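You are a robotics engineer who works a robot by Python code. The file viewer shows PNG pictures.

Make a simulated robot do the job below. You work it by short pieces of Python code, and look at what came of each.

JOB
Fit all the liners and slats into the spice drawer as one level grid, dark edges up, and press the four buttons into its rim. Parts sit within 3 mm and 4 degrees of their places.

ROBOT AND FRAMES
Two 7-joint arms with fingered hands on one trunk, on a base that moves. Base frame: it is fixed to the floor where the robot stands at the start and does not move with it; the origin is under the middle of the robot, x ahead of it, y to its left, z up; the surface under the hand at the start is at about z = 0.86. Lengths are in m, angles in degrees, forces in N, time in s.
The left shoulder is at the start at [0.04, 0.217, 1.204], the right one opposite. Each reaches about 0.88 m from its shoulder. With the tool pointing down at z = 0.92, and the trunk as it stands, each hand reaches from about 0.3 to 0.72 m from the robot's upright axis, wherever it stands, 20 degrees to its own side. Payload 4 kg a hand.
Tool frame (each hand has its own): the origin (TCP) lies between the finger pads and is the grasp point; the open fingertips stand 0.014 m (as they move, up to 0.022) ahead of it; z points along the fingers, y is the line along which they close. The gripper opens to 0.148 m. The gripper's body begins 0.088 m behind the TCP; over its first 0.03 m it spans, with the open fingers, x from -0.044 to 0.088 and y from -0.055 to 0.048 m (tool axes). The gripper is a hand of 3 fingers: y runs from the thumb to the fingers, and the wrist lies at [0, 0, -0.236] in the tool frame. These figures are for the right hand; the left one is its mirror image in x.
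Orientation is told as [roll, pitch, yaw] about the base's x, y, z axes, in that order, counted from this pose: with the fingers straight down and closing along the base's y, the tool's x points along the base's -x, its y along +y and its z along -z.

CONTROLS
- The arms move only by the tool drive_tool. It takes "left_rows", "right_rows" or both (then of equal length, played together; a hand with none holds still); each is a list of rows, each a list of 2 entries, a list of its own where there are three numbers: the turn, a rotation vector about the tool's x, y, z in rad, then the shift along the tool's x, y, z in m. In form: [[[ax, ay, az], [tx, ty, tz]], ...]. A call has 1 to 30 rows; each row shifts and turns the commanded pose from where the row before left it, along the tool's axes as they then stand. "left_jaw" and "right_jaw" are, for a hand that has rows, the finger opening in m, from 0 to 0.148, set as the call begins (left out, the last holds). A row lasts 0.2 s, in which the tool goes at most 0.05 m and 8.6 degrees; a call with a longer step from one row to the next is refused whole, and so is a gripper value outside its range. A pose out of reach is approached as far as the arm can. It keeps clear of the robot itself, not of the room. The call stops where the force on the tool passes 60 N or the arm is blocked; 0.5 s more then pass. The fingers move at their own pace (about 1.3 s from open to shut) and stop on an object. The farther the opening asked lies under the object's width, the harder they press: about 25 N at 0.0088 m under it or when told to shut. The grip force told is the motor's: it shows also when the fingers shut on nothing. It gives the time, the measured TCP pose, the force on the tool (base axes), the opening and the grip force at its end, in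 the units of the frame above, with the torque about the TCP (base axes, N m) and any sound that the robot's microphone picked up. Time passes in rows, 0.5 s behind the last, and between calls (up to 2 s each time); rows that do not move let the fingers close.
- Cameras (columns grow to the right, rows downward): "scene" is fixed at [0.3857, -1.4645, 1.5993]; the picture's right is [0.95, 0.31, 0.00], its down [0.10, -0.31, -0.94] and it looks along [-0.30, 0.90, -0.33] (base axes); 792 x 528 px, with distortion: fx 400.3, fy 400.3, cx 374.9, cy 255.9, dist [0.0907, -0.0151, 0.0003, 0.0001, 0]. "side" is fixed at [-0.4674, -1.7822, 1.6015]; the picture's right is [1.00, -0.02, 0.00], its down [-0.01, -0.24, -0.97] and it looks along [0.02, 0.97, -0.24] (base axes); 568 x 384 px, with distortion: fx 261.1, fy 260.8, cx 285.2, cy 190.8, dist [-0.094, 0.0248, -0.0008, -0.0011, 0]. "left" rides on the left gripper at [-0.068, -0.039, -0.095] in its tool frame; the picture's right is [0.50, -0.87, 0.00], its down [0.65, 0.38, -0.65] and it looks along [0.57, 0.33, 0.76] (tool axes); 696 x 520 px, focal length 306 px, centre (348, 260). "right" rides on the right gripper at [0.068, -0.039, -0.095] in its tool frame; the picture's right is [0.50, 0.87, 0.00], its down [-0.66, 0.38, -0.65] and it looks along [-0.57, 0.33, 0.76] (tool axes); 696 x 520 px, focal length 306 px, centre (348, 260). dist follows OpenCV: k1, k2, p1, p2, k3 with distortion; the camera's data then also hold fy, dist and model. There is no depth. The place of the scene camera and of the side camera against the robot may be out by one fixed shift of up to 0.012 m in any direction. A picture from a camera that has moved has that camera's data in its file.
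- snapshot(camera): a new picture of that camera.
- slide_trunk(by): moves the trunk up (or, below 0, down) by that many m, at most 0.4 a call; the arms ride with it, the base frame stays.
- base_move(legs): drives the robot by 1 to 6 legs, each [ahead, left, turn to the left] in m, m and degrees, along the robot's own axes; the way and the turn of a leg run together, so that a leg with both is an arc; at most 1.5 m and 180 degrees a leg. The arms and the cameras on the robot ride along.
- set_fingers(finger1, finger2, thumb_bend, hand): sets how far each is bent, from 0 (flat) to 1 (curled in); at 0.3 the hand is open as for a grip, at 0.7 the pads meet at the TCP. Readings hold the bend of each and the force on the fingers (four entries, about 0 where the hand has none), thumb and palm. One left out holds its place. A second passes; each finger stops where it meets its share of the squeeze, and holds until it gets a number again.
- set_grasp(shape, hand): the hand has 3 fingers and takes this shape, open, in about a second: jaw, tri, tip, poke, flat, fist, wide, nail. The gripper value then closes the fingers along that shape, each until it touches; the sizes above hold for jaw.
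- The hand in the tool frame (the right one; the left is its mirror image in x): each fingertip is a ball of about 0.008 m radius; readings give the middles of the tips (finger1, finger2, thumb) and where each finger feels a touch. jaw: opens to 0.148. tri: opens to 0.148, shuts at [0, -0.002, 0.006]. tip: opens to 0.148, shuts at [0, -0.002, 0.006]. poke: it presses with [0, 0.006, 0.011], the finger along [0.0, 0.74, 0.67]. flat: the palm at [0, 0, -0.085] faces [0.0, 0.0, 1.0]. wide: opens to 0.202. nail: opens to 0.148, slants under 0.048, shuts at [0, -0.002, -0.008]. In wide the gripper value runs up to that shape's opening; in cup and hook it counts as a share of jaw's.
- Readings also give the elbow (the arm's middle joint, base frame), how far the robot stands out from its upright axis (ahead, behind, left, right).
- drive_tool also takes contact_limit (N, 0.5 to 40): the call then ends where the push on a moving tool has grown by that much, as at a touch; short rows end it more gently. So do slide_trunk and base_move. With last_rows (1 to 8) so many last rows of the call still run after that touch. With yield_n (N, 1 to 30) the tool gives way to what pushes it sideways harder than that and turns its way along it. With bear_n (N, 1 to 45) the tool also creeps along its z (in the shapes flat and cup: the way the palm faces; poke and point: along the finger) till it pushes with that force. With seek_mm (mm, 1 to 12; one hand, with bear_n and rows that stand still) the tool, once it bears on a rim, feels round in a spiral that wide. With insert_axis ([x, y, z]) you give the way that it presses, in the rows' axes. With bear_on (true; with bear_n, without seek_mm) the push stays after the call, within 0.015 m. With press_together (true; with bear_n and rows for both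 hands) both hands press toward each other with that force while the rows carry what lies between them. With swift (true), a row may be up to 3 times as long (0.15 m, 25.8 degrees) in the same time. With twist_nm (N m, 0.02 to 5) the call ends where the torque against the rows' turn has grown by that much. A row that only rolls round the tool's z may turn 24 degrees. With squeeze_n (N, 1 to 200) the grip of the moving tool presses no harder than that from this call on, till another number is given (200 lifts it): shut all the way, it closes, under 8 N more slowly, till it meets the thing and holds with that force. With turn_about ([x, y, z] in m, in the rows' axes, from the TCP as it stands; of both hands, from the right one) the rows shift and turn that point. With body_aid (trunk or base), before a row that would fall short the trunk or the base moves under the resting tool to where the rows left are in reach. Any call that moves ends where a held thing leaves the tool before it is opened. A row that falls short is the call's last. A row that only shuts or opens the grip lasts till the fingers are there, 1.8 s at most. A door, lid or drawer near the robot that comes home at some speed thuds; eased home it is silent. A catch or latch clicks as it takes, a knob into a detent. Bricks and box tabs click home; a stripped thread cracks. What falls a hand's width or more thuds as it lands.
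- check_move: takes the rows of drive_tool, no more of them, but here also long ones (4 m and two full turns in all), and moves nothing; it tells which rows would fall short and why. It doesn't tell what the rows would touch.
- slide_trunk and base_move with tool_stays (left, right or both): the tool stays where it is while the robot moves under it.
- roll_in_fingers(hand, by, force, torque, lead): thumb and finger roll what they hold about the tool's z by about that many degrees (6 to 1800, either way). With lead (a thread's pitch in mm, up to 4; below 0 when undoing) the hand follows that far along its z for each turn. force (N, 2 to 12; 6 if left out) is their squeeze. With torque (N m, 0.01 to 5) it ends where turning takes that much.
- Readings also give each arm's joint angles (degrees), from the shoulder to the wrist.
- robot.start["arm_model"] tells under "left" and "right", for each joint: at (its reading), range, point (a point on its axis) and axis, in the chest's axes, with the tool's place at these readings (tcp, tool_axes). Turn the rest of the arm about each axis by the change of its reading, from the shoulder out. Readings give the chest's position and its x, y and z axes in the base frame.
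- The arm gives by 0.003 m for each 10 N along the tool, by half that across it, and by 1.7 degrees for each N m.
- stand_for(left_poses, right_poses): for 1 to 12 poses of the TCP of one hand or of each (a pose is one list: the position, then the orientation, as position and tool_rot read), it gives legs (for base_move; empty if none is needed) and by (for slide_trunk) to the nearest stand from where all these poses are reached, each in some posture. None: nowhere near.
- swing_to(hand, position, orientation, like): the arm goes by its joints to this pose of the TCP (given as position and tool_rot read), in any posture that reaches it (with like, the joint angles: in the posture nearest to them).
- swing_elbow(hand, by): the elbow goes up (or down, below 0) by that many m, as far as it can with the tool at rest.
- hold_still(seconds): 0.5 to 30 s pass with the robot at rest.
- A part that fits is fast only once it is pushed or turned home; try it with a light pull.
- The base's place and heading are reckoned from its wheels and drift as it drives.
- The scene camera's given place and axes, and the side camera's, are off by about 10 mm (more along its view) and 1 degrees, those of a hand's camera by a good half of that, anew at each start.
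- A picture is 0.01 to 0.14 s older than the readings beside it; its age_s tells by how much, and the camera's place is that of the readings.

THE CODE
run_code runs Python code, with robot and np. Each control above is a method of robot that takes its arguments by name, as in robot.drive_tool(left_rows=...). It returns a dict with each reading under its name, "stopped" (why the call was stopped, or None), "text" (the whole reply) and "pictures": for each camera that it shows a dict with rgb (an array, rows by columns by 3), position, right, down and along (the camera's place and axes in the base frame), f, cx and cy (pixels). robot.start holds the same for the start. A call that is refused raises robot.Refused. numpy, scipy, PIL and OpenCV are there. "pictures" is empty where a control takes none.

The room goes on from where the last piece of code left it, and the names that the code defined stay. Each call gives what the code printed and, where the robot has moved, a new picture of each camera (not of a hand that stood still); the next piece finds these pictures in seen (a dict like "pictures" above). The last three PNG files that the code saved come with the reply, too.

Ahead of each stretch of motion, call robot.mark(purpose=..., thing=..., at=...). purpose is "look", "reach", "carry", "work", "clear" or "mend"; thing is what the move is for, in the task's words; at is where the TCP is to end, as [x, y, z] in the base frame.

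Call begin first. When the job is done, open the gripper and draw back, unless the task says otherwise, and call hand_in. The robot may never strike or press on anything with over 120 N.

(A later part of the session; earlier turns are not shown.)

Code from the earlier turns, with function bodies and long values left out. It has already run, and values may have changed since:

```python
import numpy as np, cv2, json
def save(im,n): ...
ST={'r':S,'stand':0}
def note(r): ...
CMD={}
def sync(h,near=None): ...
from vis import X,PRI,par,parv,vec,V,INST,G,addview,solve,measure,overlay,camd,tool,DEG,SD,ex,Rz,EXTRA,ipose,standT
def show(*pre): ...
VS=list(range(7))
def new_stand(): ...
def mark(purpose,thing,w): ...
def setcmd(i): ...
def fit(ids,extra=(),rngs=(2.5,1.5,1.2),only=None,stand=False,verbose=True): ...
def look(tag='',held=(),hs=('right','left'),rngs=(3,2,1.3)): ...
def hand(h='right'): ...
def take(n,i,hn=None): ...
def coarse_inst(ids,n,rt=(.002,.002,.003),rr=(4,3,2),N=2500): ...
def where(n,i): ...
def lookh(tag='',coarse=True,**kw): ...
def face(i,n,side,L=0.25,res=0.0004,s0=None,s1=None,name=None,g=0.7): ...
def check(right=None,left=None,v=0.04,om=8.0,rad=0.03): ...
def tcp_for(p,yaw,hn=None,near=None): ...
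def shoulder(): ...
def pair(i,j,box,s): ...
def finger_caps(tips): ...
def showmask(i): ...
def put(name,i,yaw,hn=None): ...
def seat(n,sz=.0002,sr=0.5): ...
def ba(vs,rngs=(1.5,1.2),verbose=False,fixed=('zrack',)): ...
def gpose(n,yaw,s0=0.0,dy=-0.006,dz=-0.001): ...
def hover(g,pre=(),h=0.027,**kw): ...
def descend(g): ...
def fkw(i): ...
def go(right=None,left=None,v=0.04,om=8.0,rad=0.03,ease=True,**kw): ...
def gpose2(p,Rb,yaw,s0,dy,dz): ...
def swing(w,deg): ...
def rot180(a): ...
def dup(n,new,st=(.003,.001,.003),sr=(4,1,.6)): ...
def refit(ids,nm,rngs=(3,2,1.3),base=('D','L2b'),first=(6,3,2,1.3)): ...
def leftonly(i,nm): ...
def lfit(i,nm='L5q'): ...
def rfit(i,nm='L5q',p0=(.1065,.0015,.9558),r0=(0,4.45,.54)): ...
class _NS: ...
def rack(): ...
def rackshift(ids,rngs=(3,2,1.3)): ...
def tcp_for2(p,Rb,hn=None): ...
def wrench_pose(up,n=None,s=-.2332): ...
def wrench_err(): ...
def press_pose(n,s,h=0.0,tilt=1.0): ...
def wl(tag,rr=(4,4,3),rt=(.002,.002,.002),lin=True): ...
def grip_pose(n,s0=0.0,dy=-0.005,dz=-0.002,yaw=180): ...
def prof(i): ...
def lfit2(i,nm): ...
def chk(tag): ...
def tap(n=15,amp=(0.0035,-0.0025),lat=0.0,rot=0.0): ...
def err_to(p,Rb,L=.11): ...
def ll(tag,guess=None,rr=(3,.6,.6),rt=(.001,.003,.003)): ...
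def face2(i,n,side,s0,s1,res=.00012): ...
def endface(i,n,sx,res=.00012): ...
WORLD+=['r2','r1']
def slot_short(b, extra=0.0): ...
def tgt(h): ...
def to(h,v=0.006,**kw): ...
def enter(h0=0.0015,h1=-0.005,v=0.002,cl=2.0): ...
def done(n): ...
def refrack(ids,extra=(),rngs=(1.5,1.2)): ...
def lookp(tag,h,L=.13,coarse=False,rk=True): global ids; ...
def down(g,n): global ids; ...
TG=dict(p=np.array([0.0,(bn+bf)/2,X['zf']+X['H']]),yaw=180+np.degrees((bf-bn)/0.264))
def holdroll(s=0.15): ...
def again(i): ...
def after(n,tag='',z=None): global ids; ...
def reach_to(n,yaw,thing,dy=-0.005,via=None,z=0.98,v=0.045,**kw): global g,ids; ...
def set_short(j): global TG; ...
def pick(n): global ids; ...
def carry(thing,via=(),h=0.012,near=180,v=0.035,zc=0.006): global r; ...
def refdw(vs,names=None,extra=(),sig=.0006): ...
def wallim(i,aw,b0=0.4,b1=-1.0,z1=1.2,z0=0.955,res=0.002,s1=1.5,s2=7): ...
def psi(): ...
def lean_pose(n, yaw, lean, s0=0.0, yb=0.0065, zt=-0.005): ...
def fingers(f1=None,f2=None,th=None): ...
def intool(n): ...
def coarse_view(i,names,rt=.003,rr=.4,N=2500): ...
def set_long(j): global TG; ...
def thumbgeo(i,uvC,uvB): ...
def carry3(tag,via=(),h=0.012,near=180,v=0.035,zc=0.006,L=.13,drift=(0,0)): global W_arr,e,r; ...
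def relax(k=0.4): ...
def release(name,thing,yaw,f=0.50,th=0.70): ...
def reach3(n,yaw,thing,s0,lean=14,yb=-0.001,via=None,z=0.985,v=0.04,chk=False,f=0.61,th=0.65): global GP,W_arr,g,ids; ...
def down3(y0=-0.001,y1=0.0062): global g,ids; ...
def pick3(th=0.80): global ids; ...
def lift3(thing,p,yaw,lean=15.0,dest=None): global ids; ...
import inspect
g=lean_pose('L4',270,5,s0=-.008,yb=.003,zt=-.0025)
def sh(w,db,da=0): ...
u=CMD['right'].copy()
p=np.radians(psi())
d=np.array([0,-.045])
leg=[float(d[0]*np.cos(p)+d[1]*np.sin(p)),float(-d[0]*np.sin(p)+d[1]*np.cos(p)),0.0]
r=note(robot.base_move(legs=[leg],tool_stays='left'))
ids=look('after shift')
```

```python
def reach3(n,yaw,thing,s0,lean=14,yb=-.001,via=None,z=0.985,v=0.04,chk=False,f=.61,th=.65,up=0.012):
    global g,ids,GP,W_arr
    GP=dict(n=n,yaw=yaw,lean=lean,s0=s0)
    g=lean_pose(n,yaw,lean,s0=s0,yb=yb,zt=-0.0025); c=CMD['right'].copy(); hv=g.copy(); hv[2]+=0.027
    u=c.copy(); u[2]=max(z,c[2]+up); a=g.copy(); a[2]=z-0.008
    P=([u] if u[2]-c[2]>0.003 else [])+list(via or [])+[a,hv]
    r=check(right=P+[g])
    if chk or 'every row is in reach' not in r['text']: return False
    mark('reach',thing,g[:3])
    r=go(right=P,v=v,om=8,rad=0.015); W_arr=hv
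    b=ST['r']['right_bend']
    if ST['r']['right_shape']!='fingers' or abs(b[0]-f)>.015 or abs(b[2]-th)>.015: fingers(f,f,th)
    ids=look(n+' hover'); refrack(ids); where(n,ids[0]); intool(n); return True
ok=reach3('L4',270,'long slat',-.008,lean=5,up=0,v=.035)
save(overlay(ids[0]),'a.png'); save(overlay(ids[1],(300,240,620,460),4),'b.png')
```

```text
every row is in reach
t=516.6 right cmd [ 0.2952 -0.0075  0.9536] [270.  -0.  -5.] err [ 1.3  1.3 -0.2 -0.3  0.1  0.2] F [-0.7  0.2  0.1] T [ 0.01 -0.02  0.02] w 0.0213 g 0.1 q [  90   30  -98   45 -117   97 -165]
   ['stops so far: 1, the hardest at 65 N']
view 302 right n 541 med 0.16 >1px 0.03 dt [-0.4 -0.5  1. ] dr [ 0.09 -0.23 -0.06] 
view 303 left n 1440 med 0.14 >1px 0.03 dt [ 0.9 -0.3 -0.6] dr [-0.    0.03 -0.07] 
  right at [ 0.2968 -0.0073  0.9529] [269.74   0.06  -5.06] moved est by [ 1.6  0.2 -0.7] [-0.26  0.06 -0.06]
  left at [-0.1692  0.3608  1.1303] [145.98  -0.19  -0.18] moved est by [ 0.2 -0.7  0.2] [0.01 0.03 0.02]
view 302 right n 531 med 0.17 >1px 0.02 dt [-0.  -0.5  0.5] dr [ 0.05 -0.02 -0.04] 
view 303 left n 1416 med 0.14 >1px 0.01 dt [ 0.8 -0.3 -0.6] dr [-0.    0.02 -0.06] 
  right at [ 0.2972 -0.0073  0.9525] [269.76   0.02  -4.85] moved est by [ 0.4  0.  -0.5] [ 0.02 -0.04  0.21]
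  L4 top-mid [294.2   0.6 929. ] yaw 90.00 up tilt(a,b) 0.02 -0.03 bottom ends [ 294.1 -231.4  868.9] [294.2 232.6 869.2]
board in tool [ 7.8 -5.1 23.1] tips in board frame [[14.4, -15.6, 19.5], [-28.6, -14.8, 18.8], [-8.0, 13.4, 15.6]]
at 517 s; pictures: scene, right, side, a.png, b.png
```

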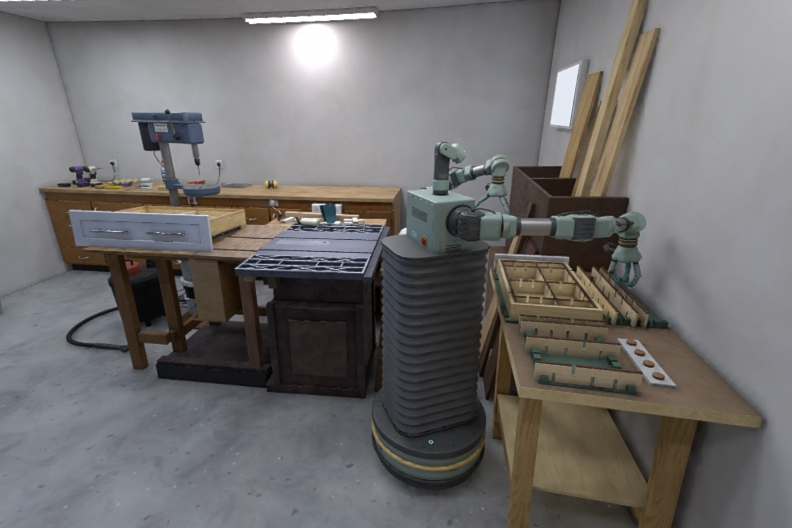

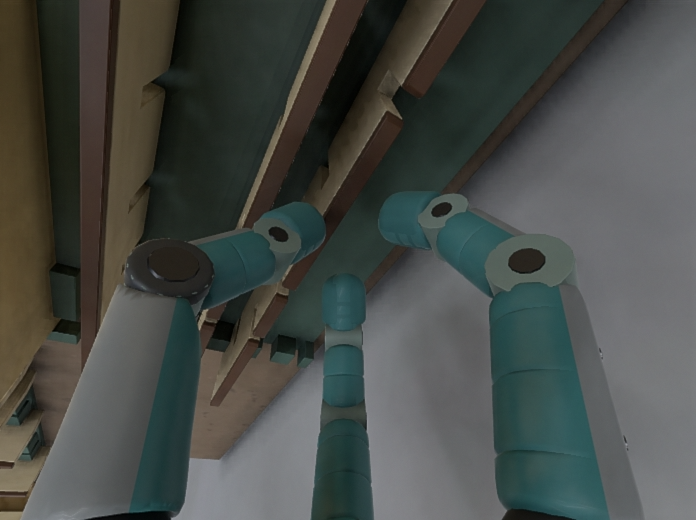

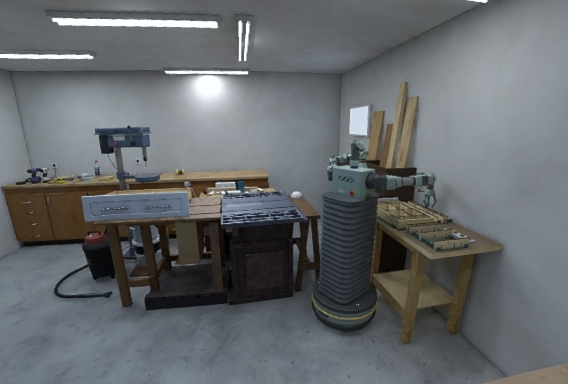

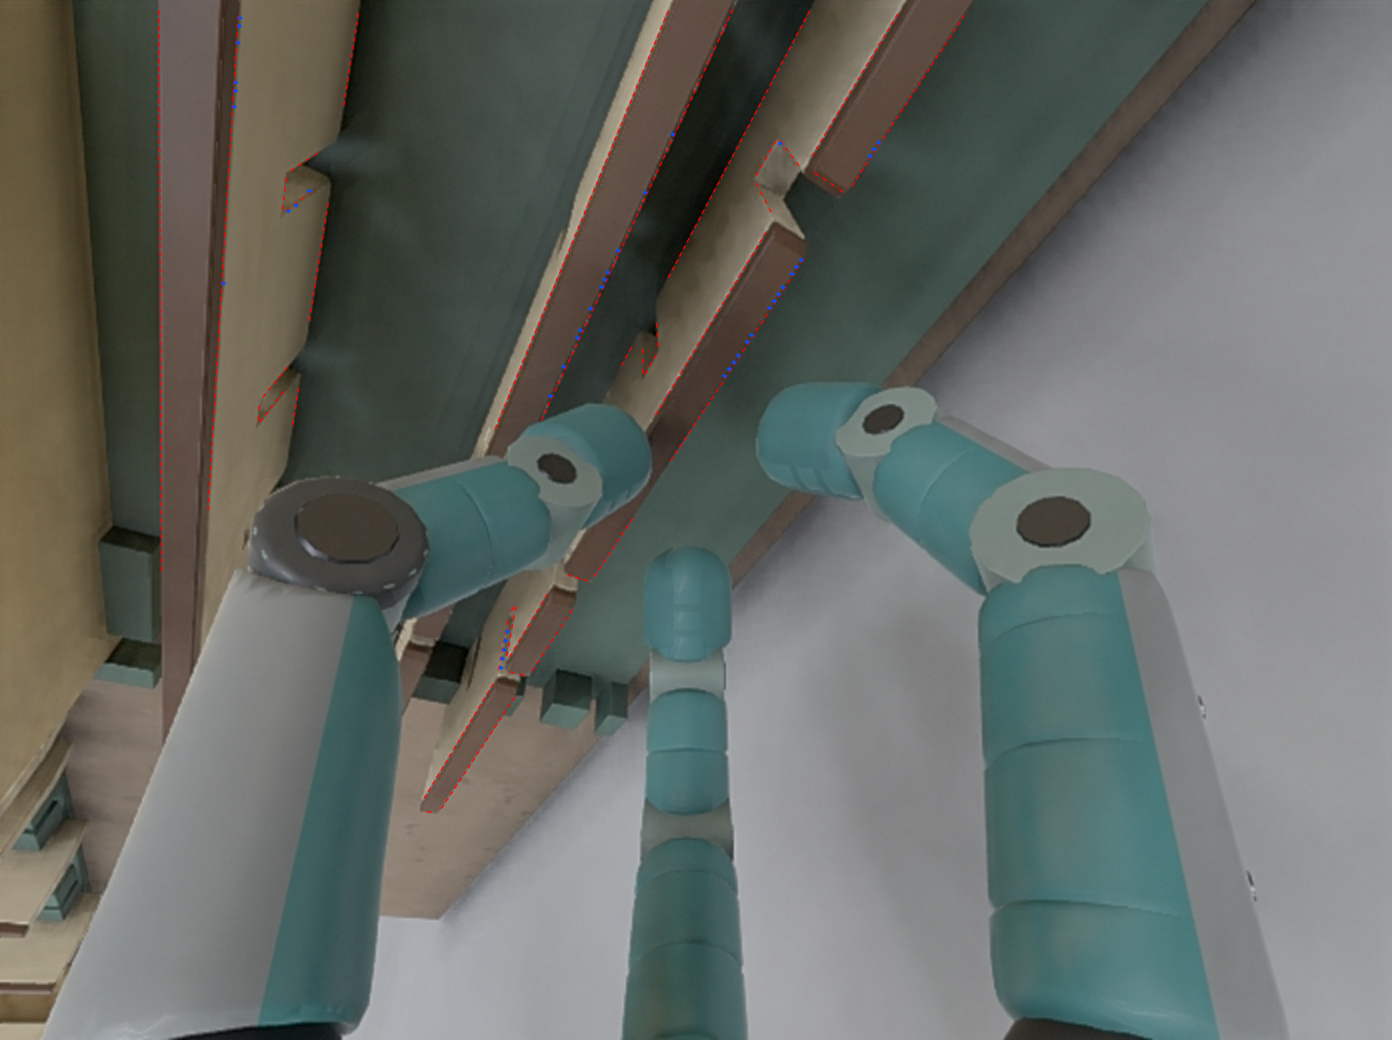

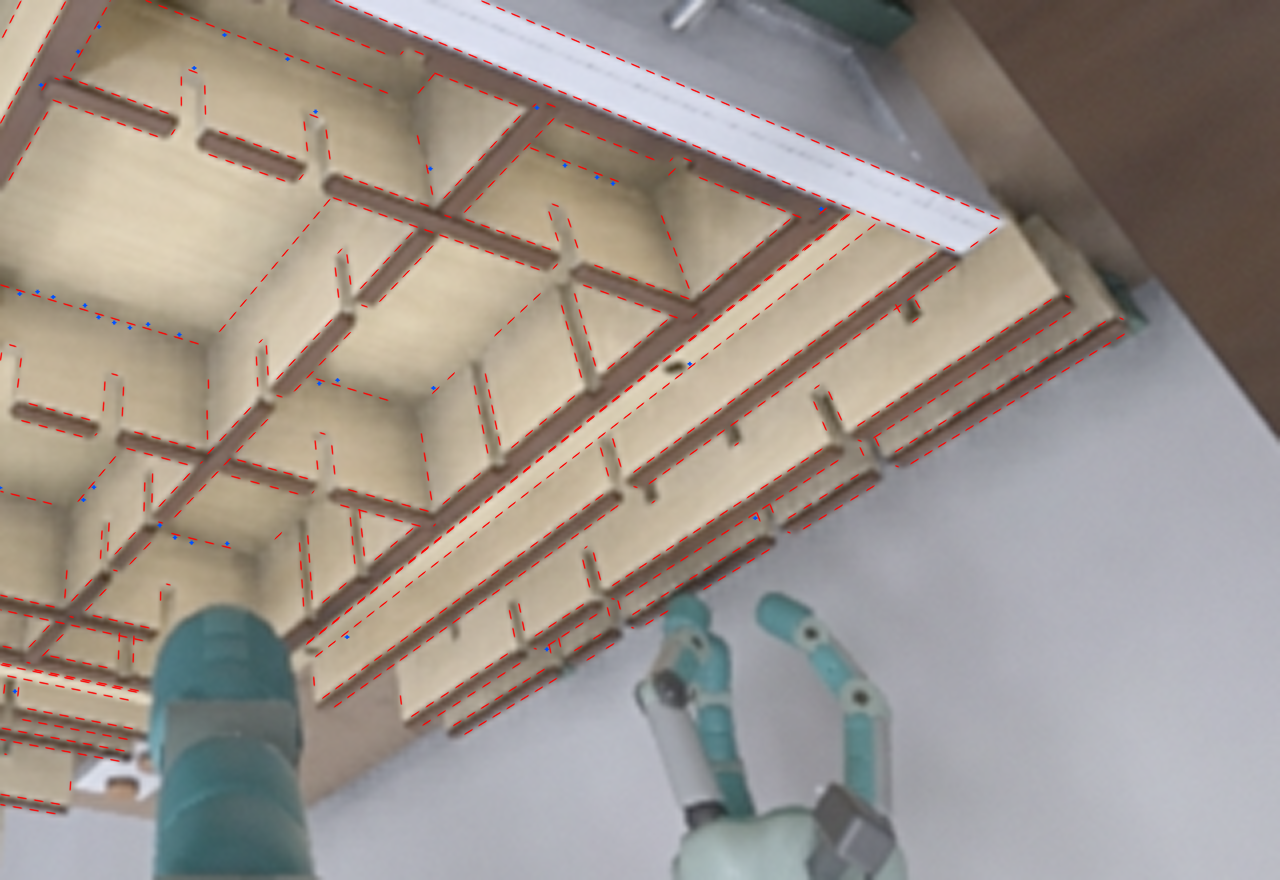

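```python
G=overlay.__globals__
C,B=thumbgeo(ids[0],(277.5,233.2),(173,263.2)); T=np.array(ST['r']['right_fingertips'][2])*1e3; print(T,C,B)
def clear(lean,yb,zt=-2.5,gap=27):
    # board frame: y toward the fingers, z down from the top
    c,s=np.cos(np.radians(lean)),np.sin(np.radians(lean)); o=[]
    for P0,P1,r0,r1 in ((T,C,7.5,8.0),(C,B,8,10)):
        for u in np.linspace(0,1,21):
            P=P0+(P1-P0)*u; y=P[1]-yb; z=P[2]-zt
            yw=c*y+s*z; zw=-s*y+c*z
            dy=yw+gap; dz=min(zw,0)
            d=np.hypot(max(dy,0),dz) if dy>-8 else np.hypot(dy+8,dz)
            o.append(d-(r0+(r1-r0)*u))
    return min(o)
for lean in (0,5,8):
    print(lean,[round(clear(lean,yb),1) for yb in (-3,-1,1,3,5)])
```

```text
[ -0.2 -17.1   6.4] [  9.  -28.7 -16.7] [ 12.  -48.9 -45.3]
0 [np.float64(-0.2), np.float64(-2.0), np.float64(-3.8), np.float64(-5.5), np.float64(-7.3)]
5 [np.float64(-1.4), np.float64(-3.2), np.float64(-5.0), np.float64(-6.7), np.float64(-7.7)]
8 [np.float64(-2.2), np.float64(-3.9), np.float64(-5.7), np.float64(-7.5), np.float64(-7.8)]
at 517 s; pictures: none, as the robot has not moved
```

```python
fingers(th=.665); GP['lean']=1.0
down3(y0=-0.001,y1=0.0)
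where('L3',ids[0])
save(overlay(ids[0]),'a.png'); save(overlay(ids[1],(380,320,560,460),6),'b.png')
```

```text
t=517.4 None bend [0.61, 0.61, 0.66] fingers F [-0.3 -0.3 -0.2] T [-0.03 -0.01  0.04]
  tips [[22.3, 12.1, 5.0], [-20.7, 11.4, 5.6], [0.5, -14.6, 5.5]] ff [0.1, 0.1, 0.0, 0.1, 0.1, 0.0] w 0.0199 g 0.0 []
t=520.5 right cmd [ 0.2942 -0.0074  0.9265] [270.  -0.  -1.] err [-1.8 -0.3  0.2  0.2 -0.  -0.1] F [-0.   0.5 -0.7] T [-0.   -0.03  0.01] w 0.0198 g 0.1 q [  88   26 -100   36 -112   97 -170]
   ['stops so far: 1, the hardest at 65 N']
Traceback (most recent call last):
  File "code216", line 2, in <module>
    down3(y0=-0.001,y1=0.0)
    ~~~~~^^^^^^^^^^^^^^^^^^
  File "code193", line 19, in down3
    ids=grab(n+' at grip'); fit(ids,only=[k for k in WORLD if k!=n],rngs=(3,2,1.3)); VS.extend(ids)
                            ~~~^^^^^^^^^^^^^^^^^^^^^^^^^^^^^^^^^^^^^^^^^^^^^^^^^^^^
  File "code20", line 48, in fit
    for i in ids: measure(i,rg,only=only)
                  ~~~~~~~^^^^^^^^^^^^^^^^
  File "code16", line 3, in drawer
    g=G(); Wa,Wb,tw,zf,zr,tb=X['Wa'],X['Wb'],X['tw'],X['zf'],X['zr'],X['twb']
TypeError: 'dict' object is not callable
at 520 s; pictures: scene, right, side
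```

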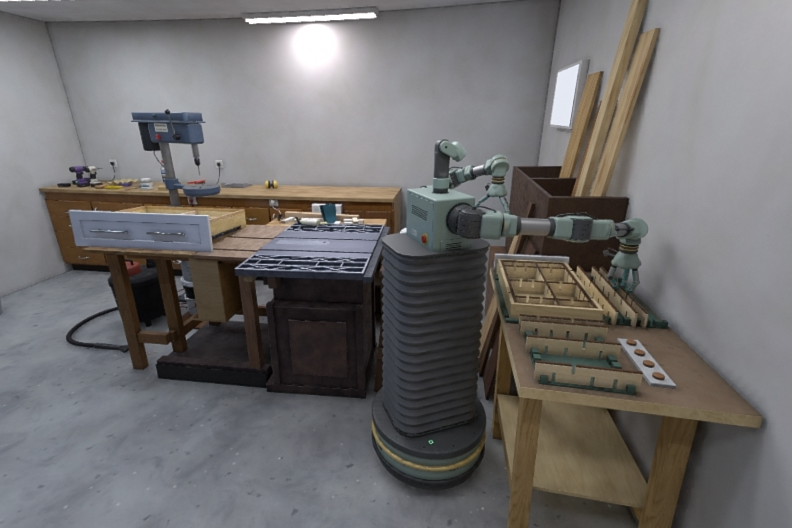

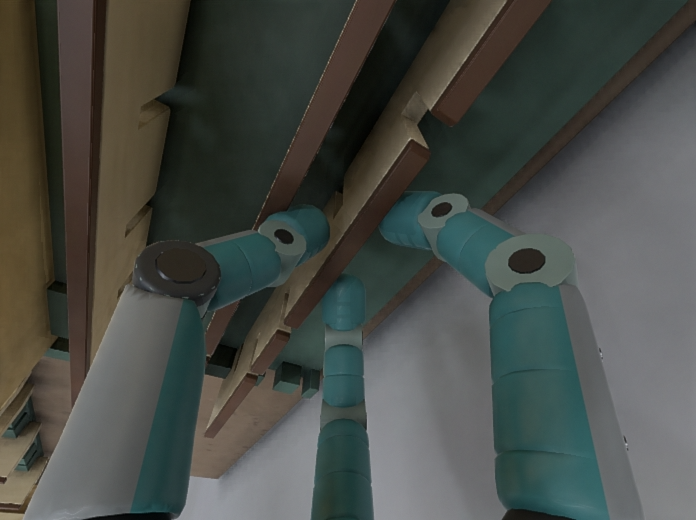

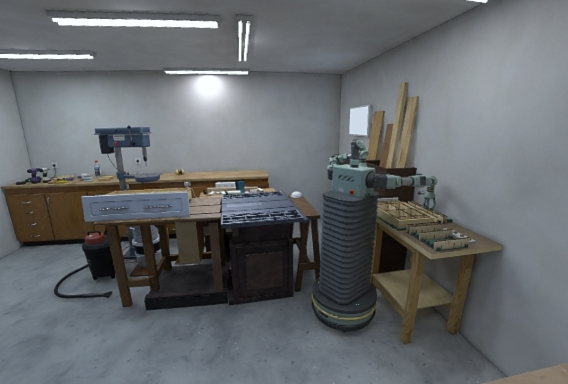

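```python
VISG=overlay.__globals__; G=VISG['G']; print(G)
import dis
used={}
for k,f in list(globals().items()):
    if inspect.isfunction(f) and f.__globals__ is globals():
        for ins in dis.get_instructions(f):
            if ins.opname=='LOAD_GLOBAL' and len(ins.argval)<=2: used.setdefault(ins.argval,set()).add(k)
print({k:sorted(v)[:5] for k,v in used.items()})
def atgrip():
    n=GP['n']
    fit(ids,only=[k for k in WORLD if k!=n],rngs=(3,2,1.3)); VS.extend(ids)
    for i in ids: setcmd(i)
    coarse_inst(ids[:1],n,rt=(.001,.004,.001),rr=(5,.2,.3),N=5000)
    for k in range(3): PRI[n+'.t%d'%k]=([X[n+'.t0'],X[n+'.t1'],.929][k],[.002,.002,.0004][k]); PRI[n+'.r%d'%k]=([X[n+'.r0'],0,0][k],[2*DEG,.1*DEG,.3*DEG][k])
    fit(ids,extra=[n],rngs=(2,1.3)); setcmd(ids[0]); where(n,ids[0]); intool(n); hand()
print(ids); atgrip()
save(overlay(ids[0]),'a.png'); save(overlay(ids[1],(380,320,560,460),6),'b.png')
```

```text
<class 'vis.G'>
{'np': ['Bc', 'Bp', 'C3', 'Cc', 'D5'], 'sc': ['res'], 'rc': ['res'], 'zs': ['res'], 'R0': ['Rt', 'rpy'], 'fk': ['fkw', 'ik', 'wristpt'], 'RB': ['Bp', '_go', 'chk', 'fingers', 'fkw'], 'Bp': ['pose'], 'TH': ['pose'], 'ik': ['reach'], 'ST': ['_again', '_shot', 'again', 'carry3', 'chk'], 'Rt': ['RY', 'meas'], 'RY': ['PR', 'gpose', 'gpose2', 'grip_pose', 'lean_pose'], 'PR': ['rows_of'], 'DW': ['chk', 'done', 'dup', 'leftonly', 'll'], 'VS': ['after', 'down3', 'gpose', 'grip_pose', 'lean_pose'], 'tc': ['on_f1'], 'X': ['after', 'coarse_inst', 'coarse_stand', 'coarse_view', 'cor'], 'G': ['drawer'], 'SH': ['free_inst'], 'V': ['after', 'coarse_inst', 'coarse_stand', 'coarse_view', 'fit'], 'Rz': ['coarse_stand', 'gpose2', 'grip_pose', 'lookp', 'press_pose'], 'ex': ['coarse_inst', 'heproj', 'tcp_for', 'tcp_for2'], 'FP': ['fcres'], 'FU': ['fcres'], 'Z':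 ['grip'], 'W': ['gpose'], 'go': ['carry', 'carry3', 'descend', 'down', 'down3'], 'SD': ['lfit', 'refdw', 'rfit'], 'wb': ['tap'], 'up': ['tap'], 'TG': ['carry', 'carry3', 'enter', 'lookp', 'set_long'], 'g': ['down3', 'reach3', 'reach_to'], 'r': ['carry'], 'GP': ['down3', 'pick3'], 'T': ['clear'], 'C': ['clear'], 'B': ['clear']}
[304, 305]
view 304 right n 208 med 0.34 >1px 0.04 dt [ 0.4 -0.3 -0.8] dr [ 0.01 -0.11  0.01] 
view 305 left n 1348 med 0.19 >1px 0.03 dt [ 0.2 -0.1 -0.5] dr [ 0.01 -0.07 -0.03] 
  right at [ 0.2926 -0.0086  0.9268] [270.16  -0.04  -1.17] moved est by [-1.7 -1.2  0.3] [ 0.16 -0.04 -0.17]
  left at [-0.1699  0.361   1.1303] [146.01  -0.17  -0.27] moved est by [-0.7  0.2  0.1] [ 0.03  0.02 -0.1 ]
  coarse L4 [ 0.1  1.7 -0.6] [-1.81  0.    0.06] score 0.57
view 304 right n 505 med 0.19 >1px 0.01 dt [ 0.8  0.  -0.3] dr [ 0.09  0.02 -0.04] 
view 305 left n 1424 med 0.18 >1px 0.03 dt [ 0.3 -0.1 -0.5] dr [ 0.01 -0.04 -0.04] 
  right at [ 0.293  -0.0082  0.9273] [270.11   0.04  -1.05] moved est by [0.4 0.3 0.5] [-0.05  0.07  0.13]
  L4 top-mid [292.8   0.8 929.2] yaw 89.94 up tilt(a,b) -1.48 -0.02 bottom ends [ 294.1 -231.2  869.2] [294.6 232.8 869.3]
board in tool [ 9.  -0.1 -1.9] tips in board frame [[13.3, -12.1, -7.0], [-29.7, -11.5, -7.6], [-8.6, 14.5, -7.3]]
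  tips [[22.3, 12.1, 5.0], [-20.7, 11.4, 5.6], [0.5, -14.6, 5.5]] ff [0.0, 0.0, 0.0, 0.0, 0.3, 0.0] w 0.0198 g 0.1 []
at 520 s; pictures: a.png, b.png
```

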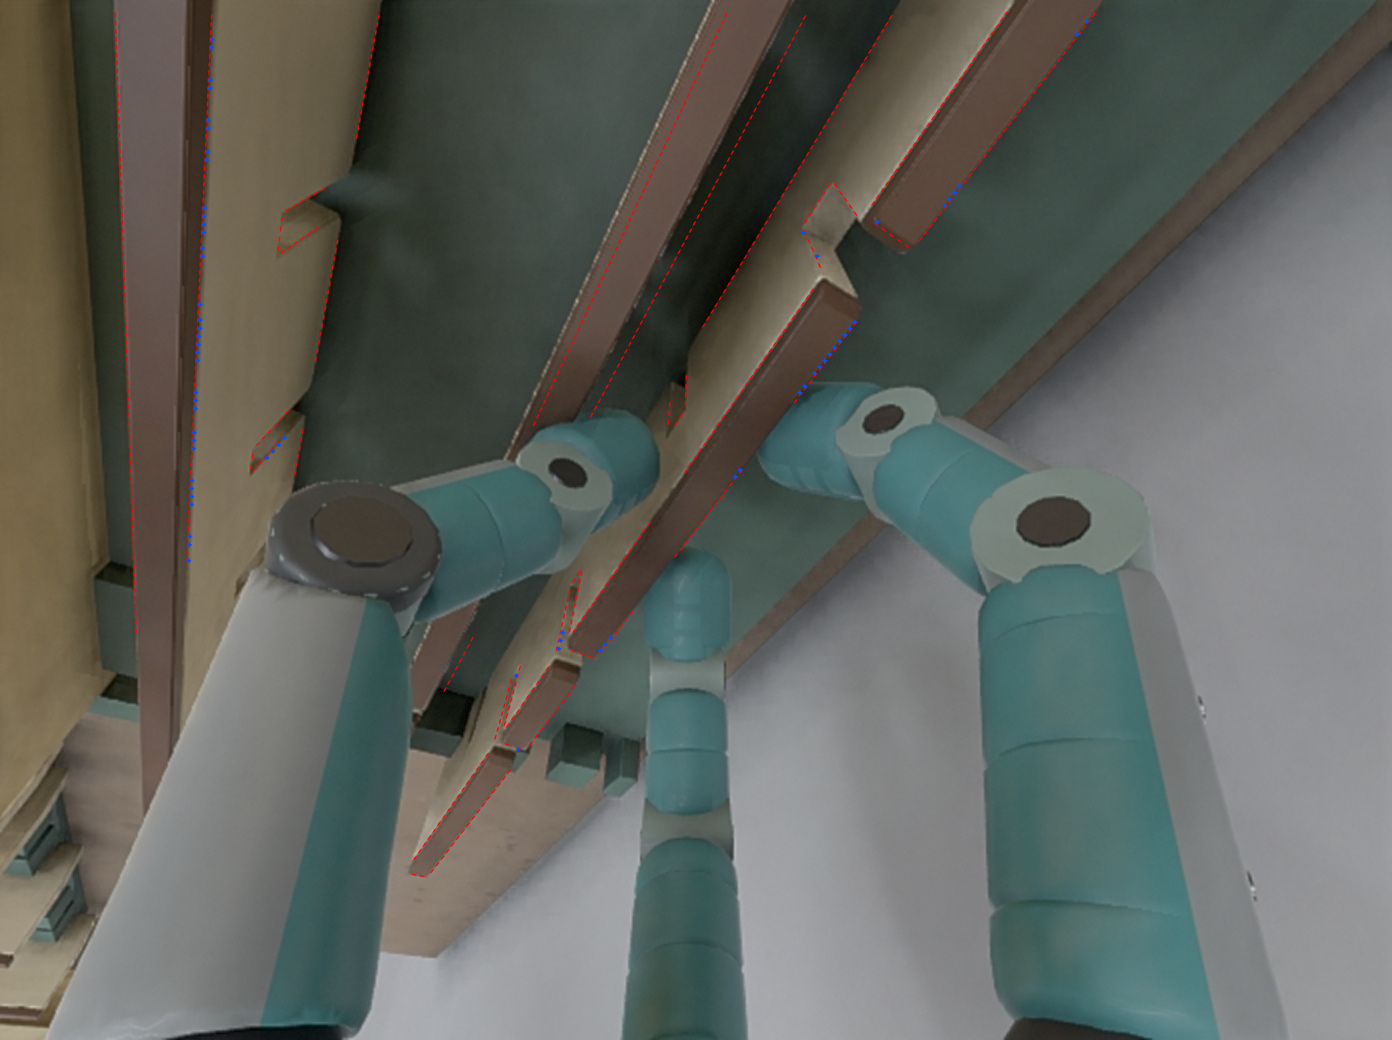

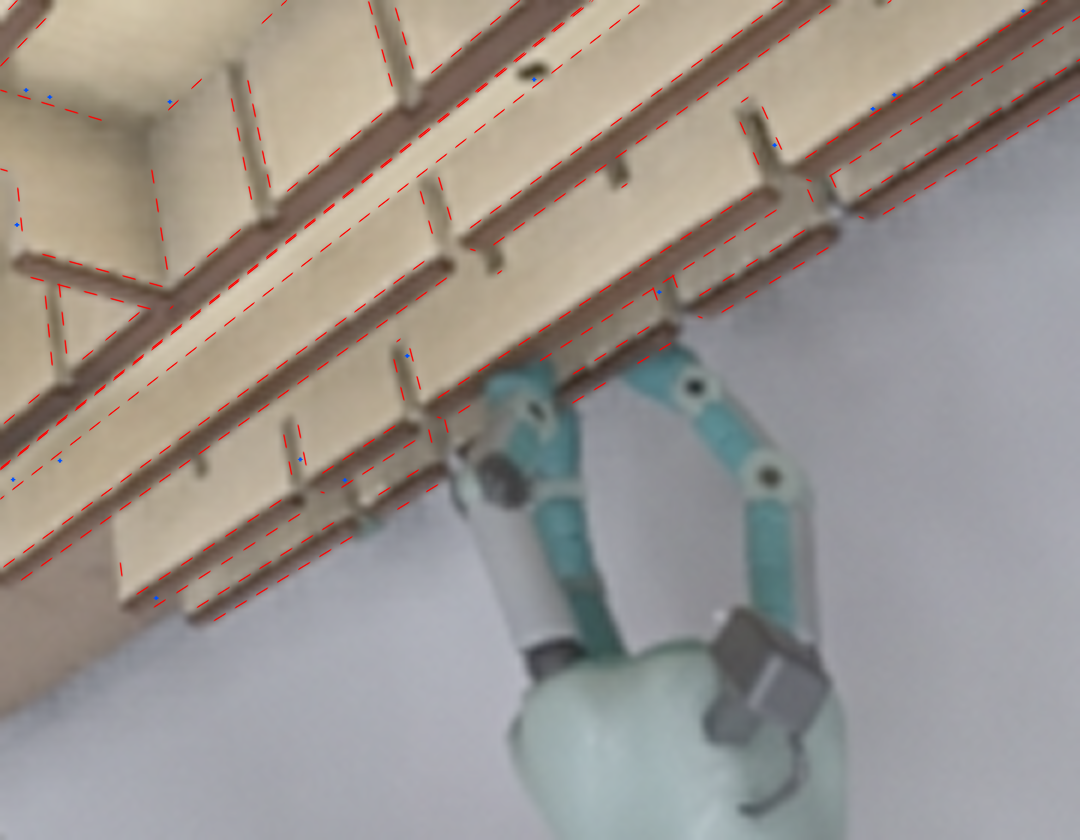

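```python
def pick3(th=0.80,t1=0.003):
    global ids
    n=GP['n']; hn=take(n,ids[0],INST[n]['base']+'h%d'%ids[0]); ST['roll']=None
    r=fingers(th=th)
    X[hn+'.t1']=t1
    ids=lookh(n+' gripped',coarse=True,rt=(.002,.005,.003),rr=(8,1.5,1),N=6000); intool(ST['held'])
pick3(.74)
save(overlay(ids[0]),'a.png')
```

```text
t=521.7 None bend [0.6, 0.6, 0.71] fingers F [-1.5  0.  -0.2] T [ 0.04  0.01 -0.03]
  tips [[22.5, 15.7, 6.1], [-22.0, 15.0, 6.2], [0.4, -2.9, 4.4]] ff [9.6, 9.3, 0.0, 0.1, 19.6, 0.0] w 0.0132 g 19.3 [('right_touch', [[0.0216, 0.0101, 0.0051], [-0.022, 0.0098, 0.005], [-0.0002, 0.002, 0.0036]])]
view 306 right n 337 med 0.20 >1px 0.04 dt [ 0.5 -0.3 -0.7] dr [-0.02 -0.08  0.01] 
view 307 left n 1348 med 0.14 >1px 0.03 dt [ 0.7 -0.2 -0.5] dr [ 0.    0.02 -0.06] 
  right at [ 0.2925 -0.0084  0.9265] [270.19  -0.04  -1.15] moved est by [-0.5 -0.1 -0.8] [ 0.08 -0.08 -0.1 ]
  left at [-0.1692  0.361   1.1302] [145.99  -0.19  -0.18] moved est by [ 0.7 -0.  -0.1] [-0.02 -0.02  0.09]
  coarse L4h306 [ 1.3 -1.9  1.2] [-21.42  -0.11  -0.01] score 0.71
view 306 right n 544 med 0.14 >1px 0.01 dt [ 0.5 -0.4 -0.8] dr [ 0.01 -0.07 -0.  ] 
view 307 left n 1398 med 0.15 >1px 0.01 dt [ 0.7 -0.2 -0.5] dr [ 0.    0.02 -0.06] 
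  right at [ 0.2924 -0.0085  0.9264] [270.18  -0.02  -1.14] moved est by [-0.  -0.1 -0.1] [-0.01  0.02  0.01]
L4h306.t0=9.60(0.08)  L4h306.t1=5.63(0.07)  L4h306.t2=-2.85(0.13)  L4h306.r0=-1.80(0.23)  L4h306.r1=-0.05(0.05)  L4h306.r2=-0.03(0.03)
  L4h306 top-mid [298.    1.2 929.4] yaw 89.98 up tilt(a,b) -3.37 -0.01 bottom ends [ 301.4 -230.8  869.4] [301.6 233.2 869.6]
  pts {'right': 223, 'left': 78}
board in tool [ 9.6  5.6 -2.9] tips in board frame [[12.9, -9.7, -9.3], [-31.6, -9.1, -9.4], [-9.2, 8.8, -6.9]]
at 522 s; pictures: scene, right, side, a.png
```

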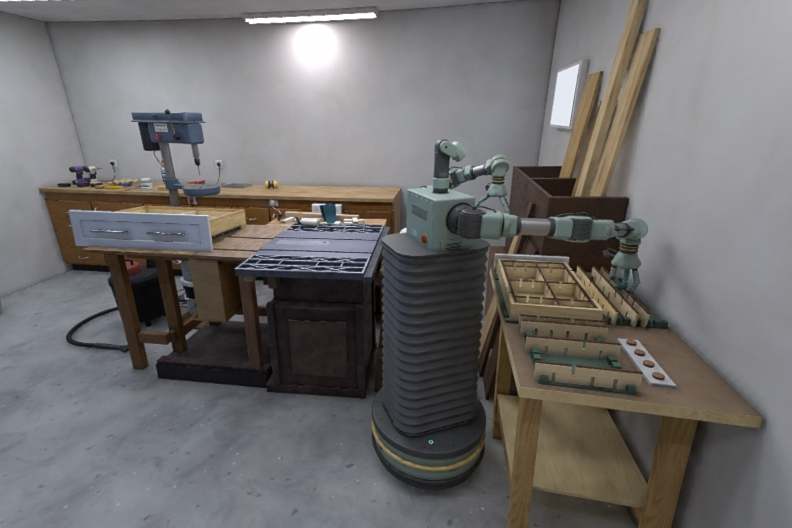

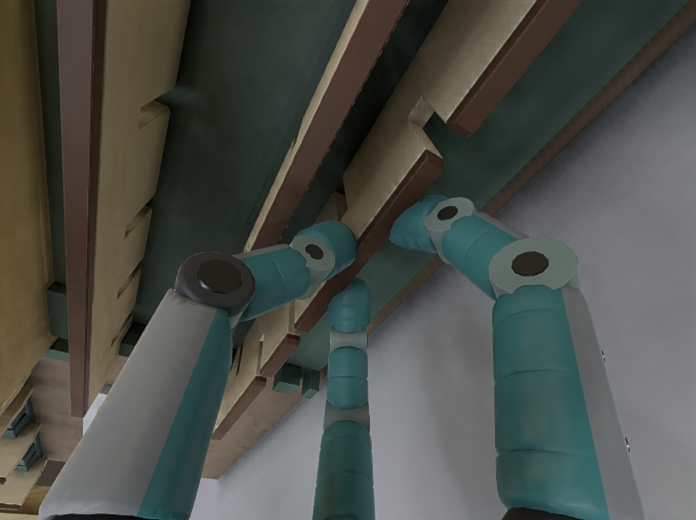

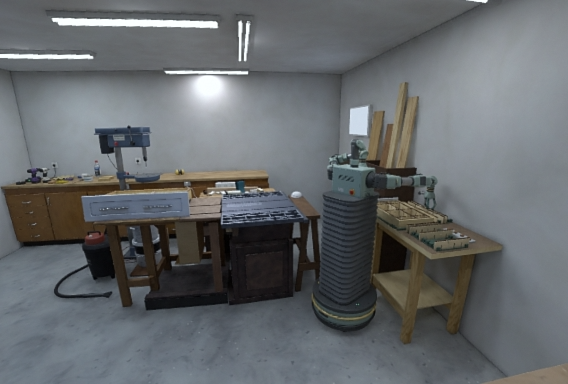

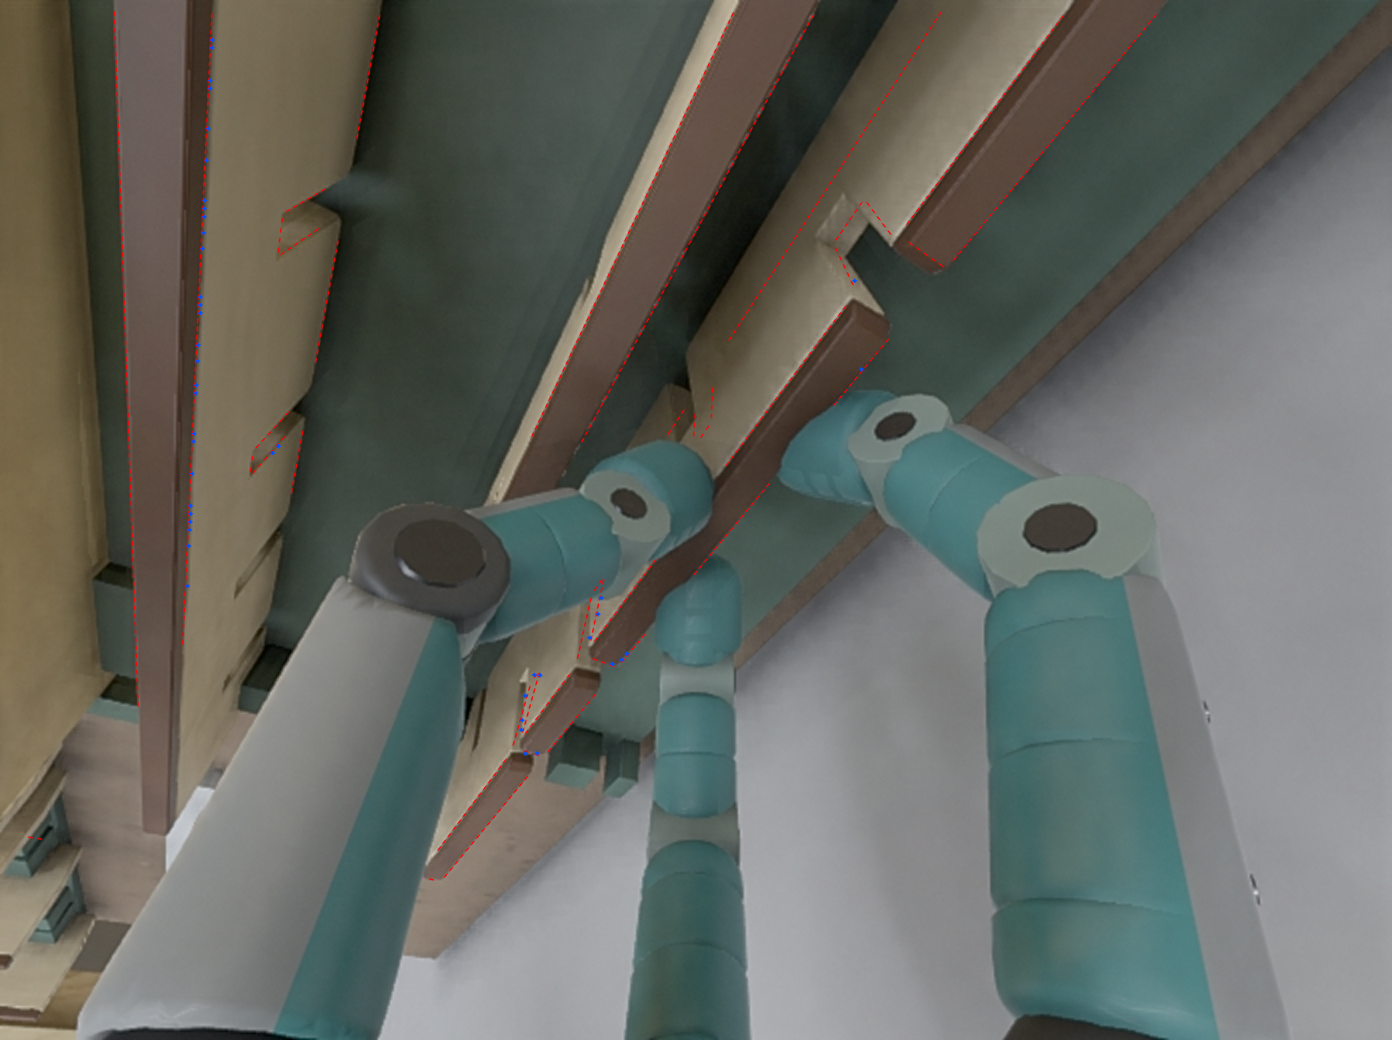

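```python
hn=ST['held']; X[hn+'.r0']=5.3*DEG; PRI[hn+'.r0']=(5.3*DEG,3*DEG)
fit(ids,extra=[hn],rngs=(3,2,1.2)); setcmd(ids[0]); show(hn+'.'); where(hn,ids[0]); intool(hn)
print(tcp_for([.294,0.0005,.93],90))
save(overlay(ids[0],(250,0,650,460),2.5),'a.png')
```

```text
view 306 right n 637 med 0.13 >1px 0.01 dt [ 0.5 -0.4 -0.8] dr [ 0.01 -0.07 -0.  ] 
view 307 left n 1397 med 0.14 >1px 0.01 dt [ 0.7 -0.2 -0.5] dr [ 0.    0.01 -0.06] 
  right at [ 0.2924 -0.0084  0.9264] [270.18  -0.02  -1.14] moved est by [0. 0. 0.] [0.   0.01 0.  ]
L4h306.t0=9.59(0.06)  L4h306.t1=6.01(0.05)  L4h306.t2=-2.68(0.11)  L4h306.r0=6.72(0.06)  L4h306.r1=-0.08(0.04)  L4h306.r2=-0.01(0.02)
  L4h306 top-mid [298.4   1.2 929.2] yaw 90.01 up tilt(a,b) 5.14 -0.05 bottom ends [ 293.  -230.8  869.3] [293.  233.2 869.6]
board in tool [ 9.6  6.  -2.7] tips in board frame [[12.9, -10.6, -7.7], [-31.6, -10.0, -7.8], [-9.2, 8.1, -8.0]]
[  0.2883  -0.0091   0.9267 270.1757  -0.0623  -6.2851]
at 522 s; pictures: a.png
```

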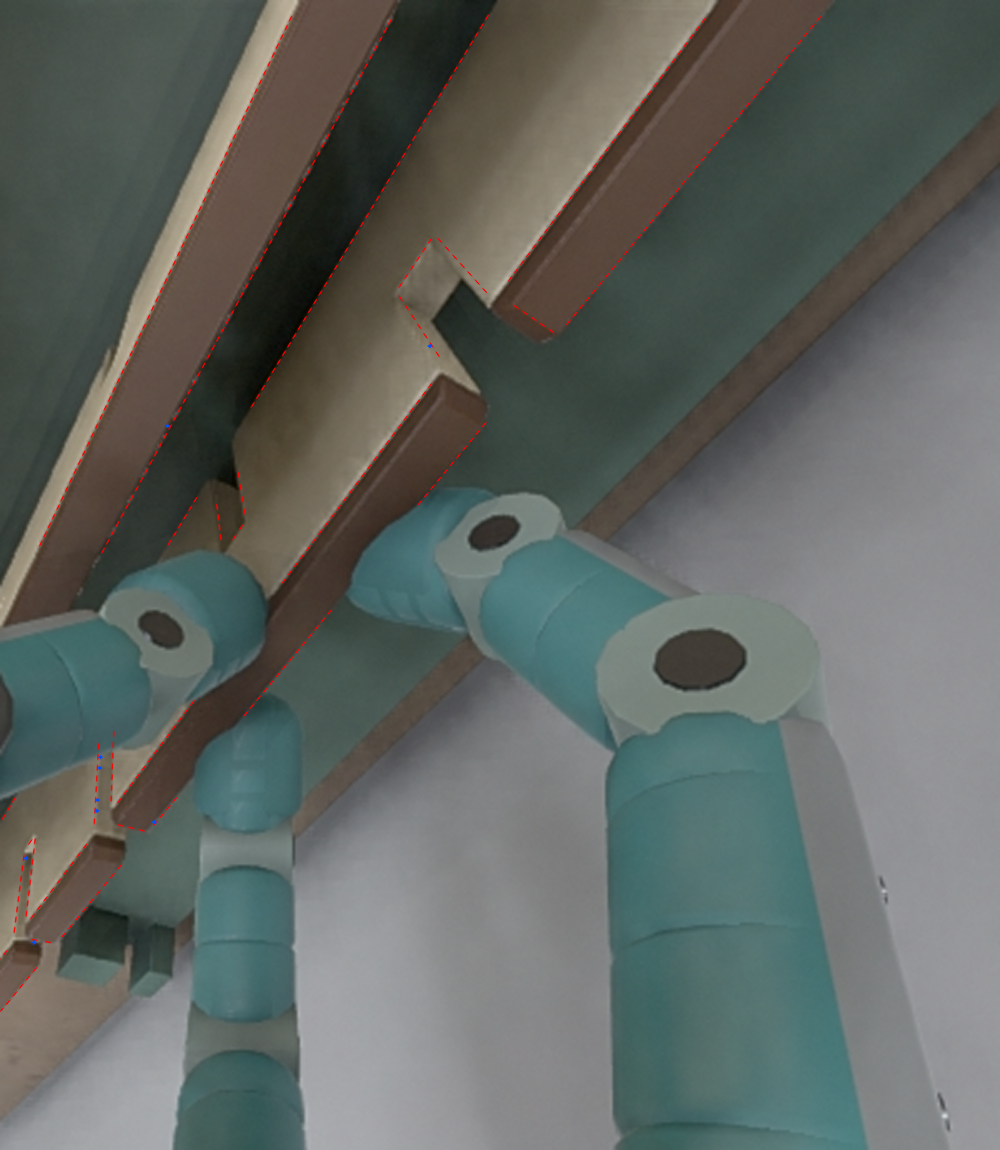

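```python
set_long(3)
dest=tcp_for(tgt(-.038),TG['yaw'],near=270)[:3]
ok=lift3('long slat',[.294,.0005,.929],90,lean=8.0,dest=dest)
ids=lookh('L4 lifted',coarse=False); intool(ST['held'])
save(overlay(ids[0]),'a.png')
```

```text
target {'p': array([-0.0825,  0.0002,  0.9355]), 'yaw': np.float64(89.98941797202379)} -0.0825648127641706 -0.08247856195988995
t=525.0 right cmd [ 0.2884 -0.0084  0.9542] [270.18  -0.06  -8.  ] err [ 0.6  0.6 -0.8  0.1  0.2  0.2] F [-0.2  0.4 -0.4] T [-0.03  0.05 -0.01] w 0.0138 g 14.1 q [  91   34 -100   55 -117   92 -156]
   ['stops so far: 1, the hardest at 65 N']
  tips [[22.2, 10.8, 6.3], [-23.0, 10.9, 6.4], [0.3, -7.6, 4.4]] ff [6.8, 6.8, 0.1, 0.0, 13.4, 0.0] w 0.0138 g 14.1 [('right_touch', [[0.022, 0.0062, 0.0054], [-0.022, 0.0056, 0.0061], [-0.0007, -0.0021, 0.0042]])]
view 308 right n 288 med 0.17 >1px 0.02 dt [-0.5 -1.1 -0.8] dr [-0.   -0.02 -0.06] 
view 309 left n 1351 med 0.14 >1px 0.03 dt [ 0.7 -0.2 -0.4] dr [ 0.01  0.02 -0.06] 
  right at [ 0.2894 -0.009   0.954 ] [270.22   0.05  -7.92] moved est by [ 0.9 -0.6 -0.3] [0.04 0.11 0.08]
  left at [-0.1693  0.3607  1.1304] [145.98  -0.17  -0.18] moved est by [-0.  -0.3  0.1] [-0.01  0.02 -0.  ]
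view 308 right n 428 med 0.19 >1px 0.03 dt [-0.5 -1.3 -0.9] dr [ 0.05 -0.   -0.08] 
view 309 left n 1410 med 0.14 >1px 0.01 dt [ 0.7 -0.2 -0.5] dr [ 0.01  0.01 -0.06] 
  right at [ 0.2893 -0.0092  0.9538] [270.19   0.1   -7.9 ] moved est by [-0.  -0.2 -0.1] [-0.03  0.05  0.02]
L4h308.t0=9.70(0.07)  L4h308.t1=5.58(0.08)  L4h308.t2=-0.25(0.18)  L4h308.r0=7.33(0.15)  L4h308.r1=0.39(0.06)  L4h308.r2=-0.34(0.05)
  L4h308 top-mid [294.8   0.5 954.9] yaw 89.66 up tilt(a,b) -1.01 0.29 bottom ends [ 294.5 -231.8  896. ] [297.2 232.2 893.7]
  pts {'right': 147, 'left': 76}
board in tool [ 9.7  5.6 -0.2] tips in board frame [[12.6, -5.9, -5.8], [-32.6, -6.4, -6.2], [-9.5, 12.4, -6.3]]
at 525 s; pictures: scene, right, side, a.png
```

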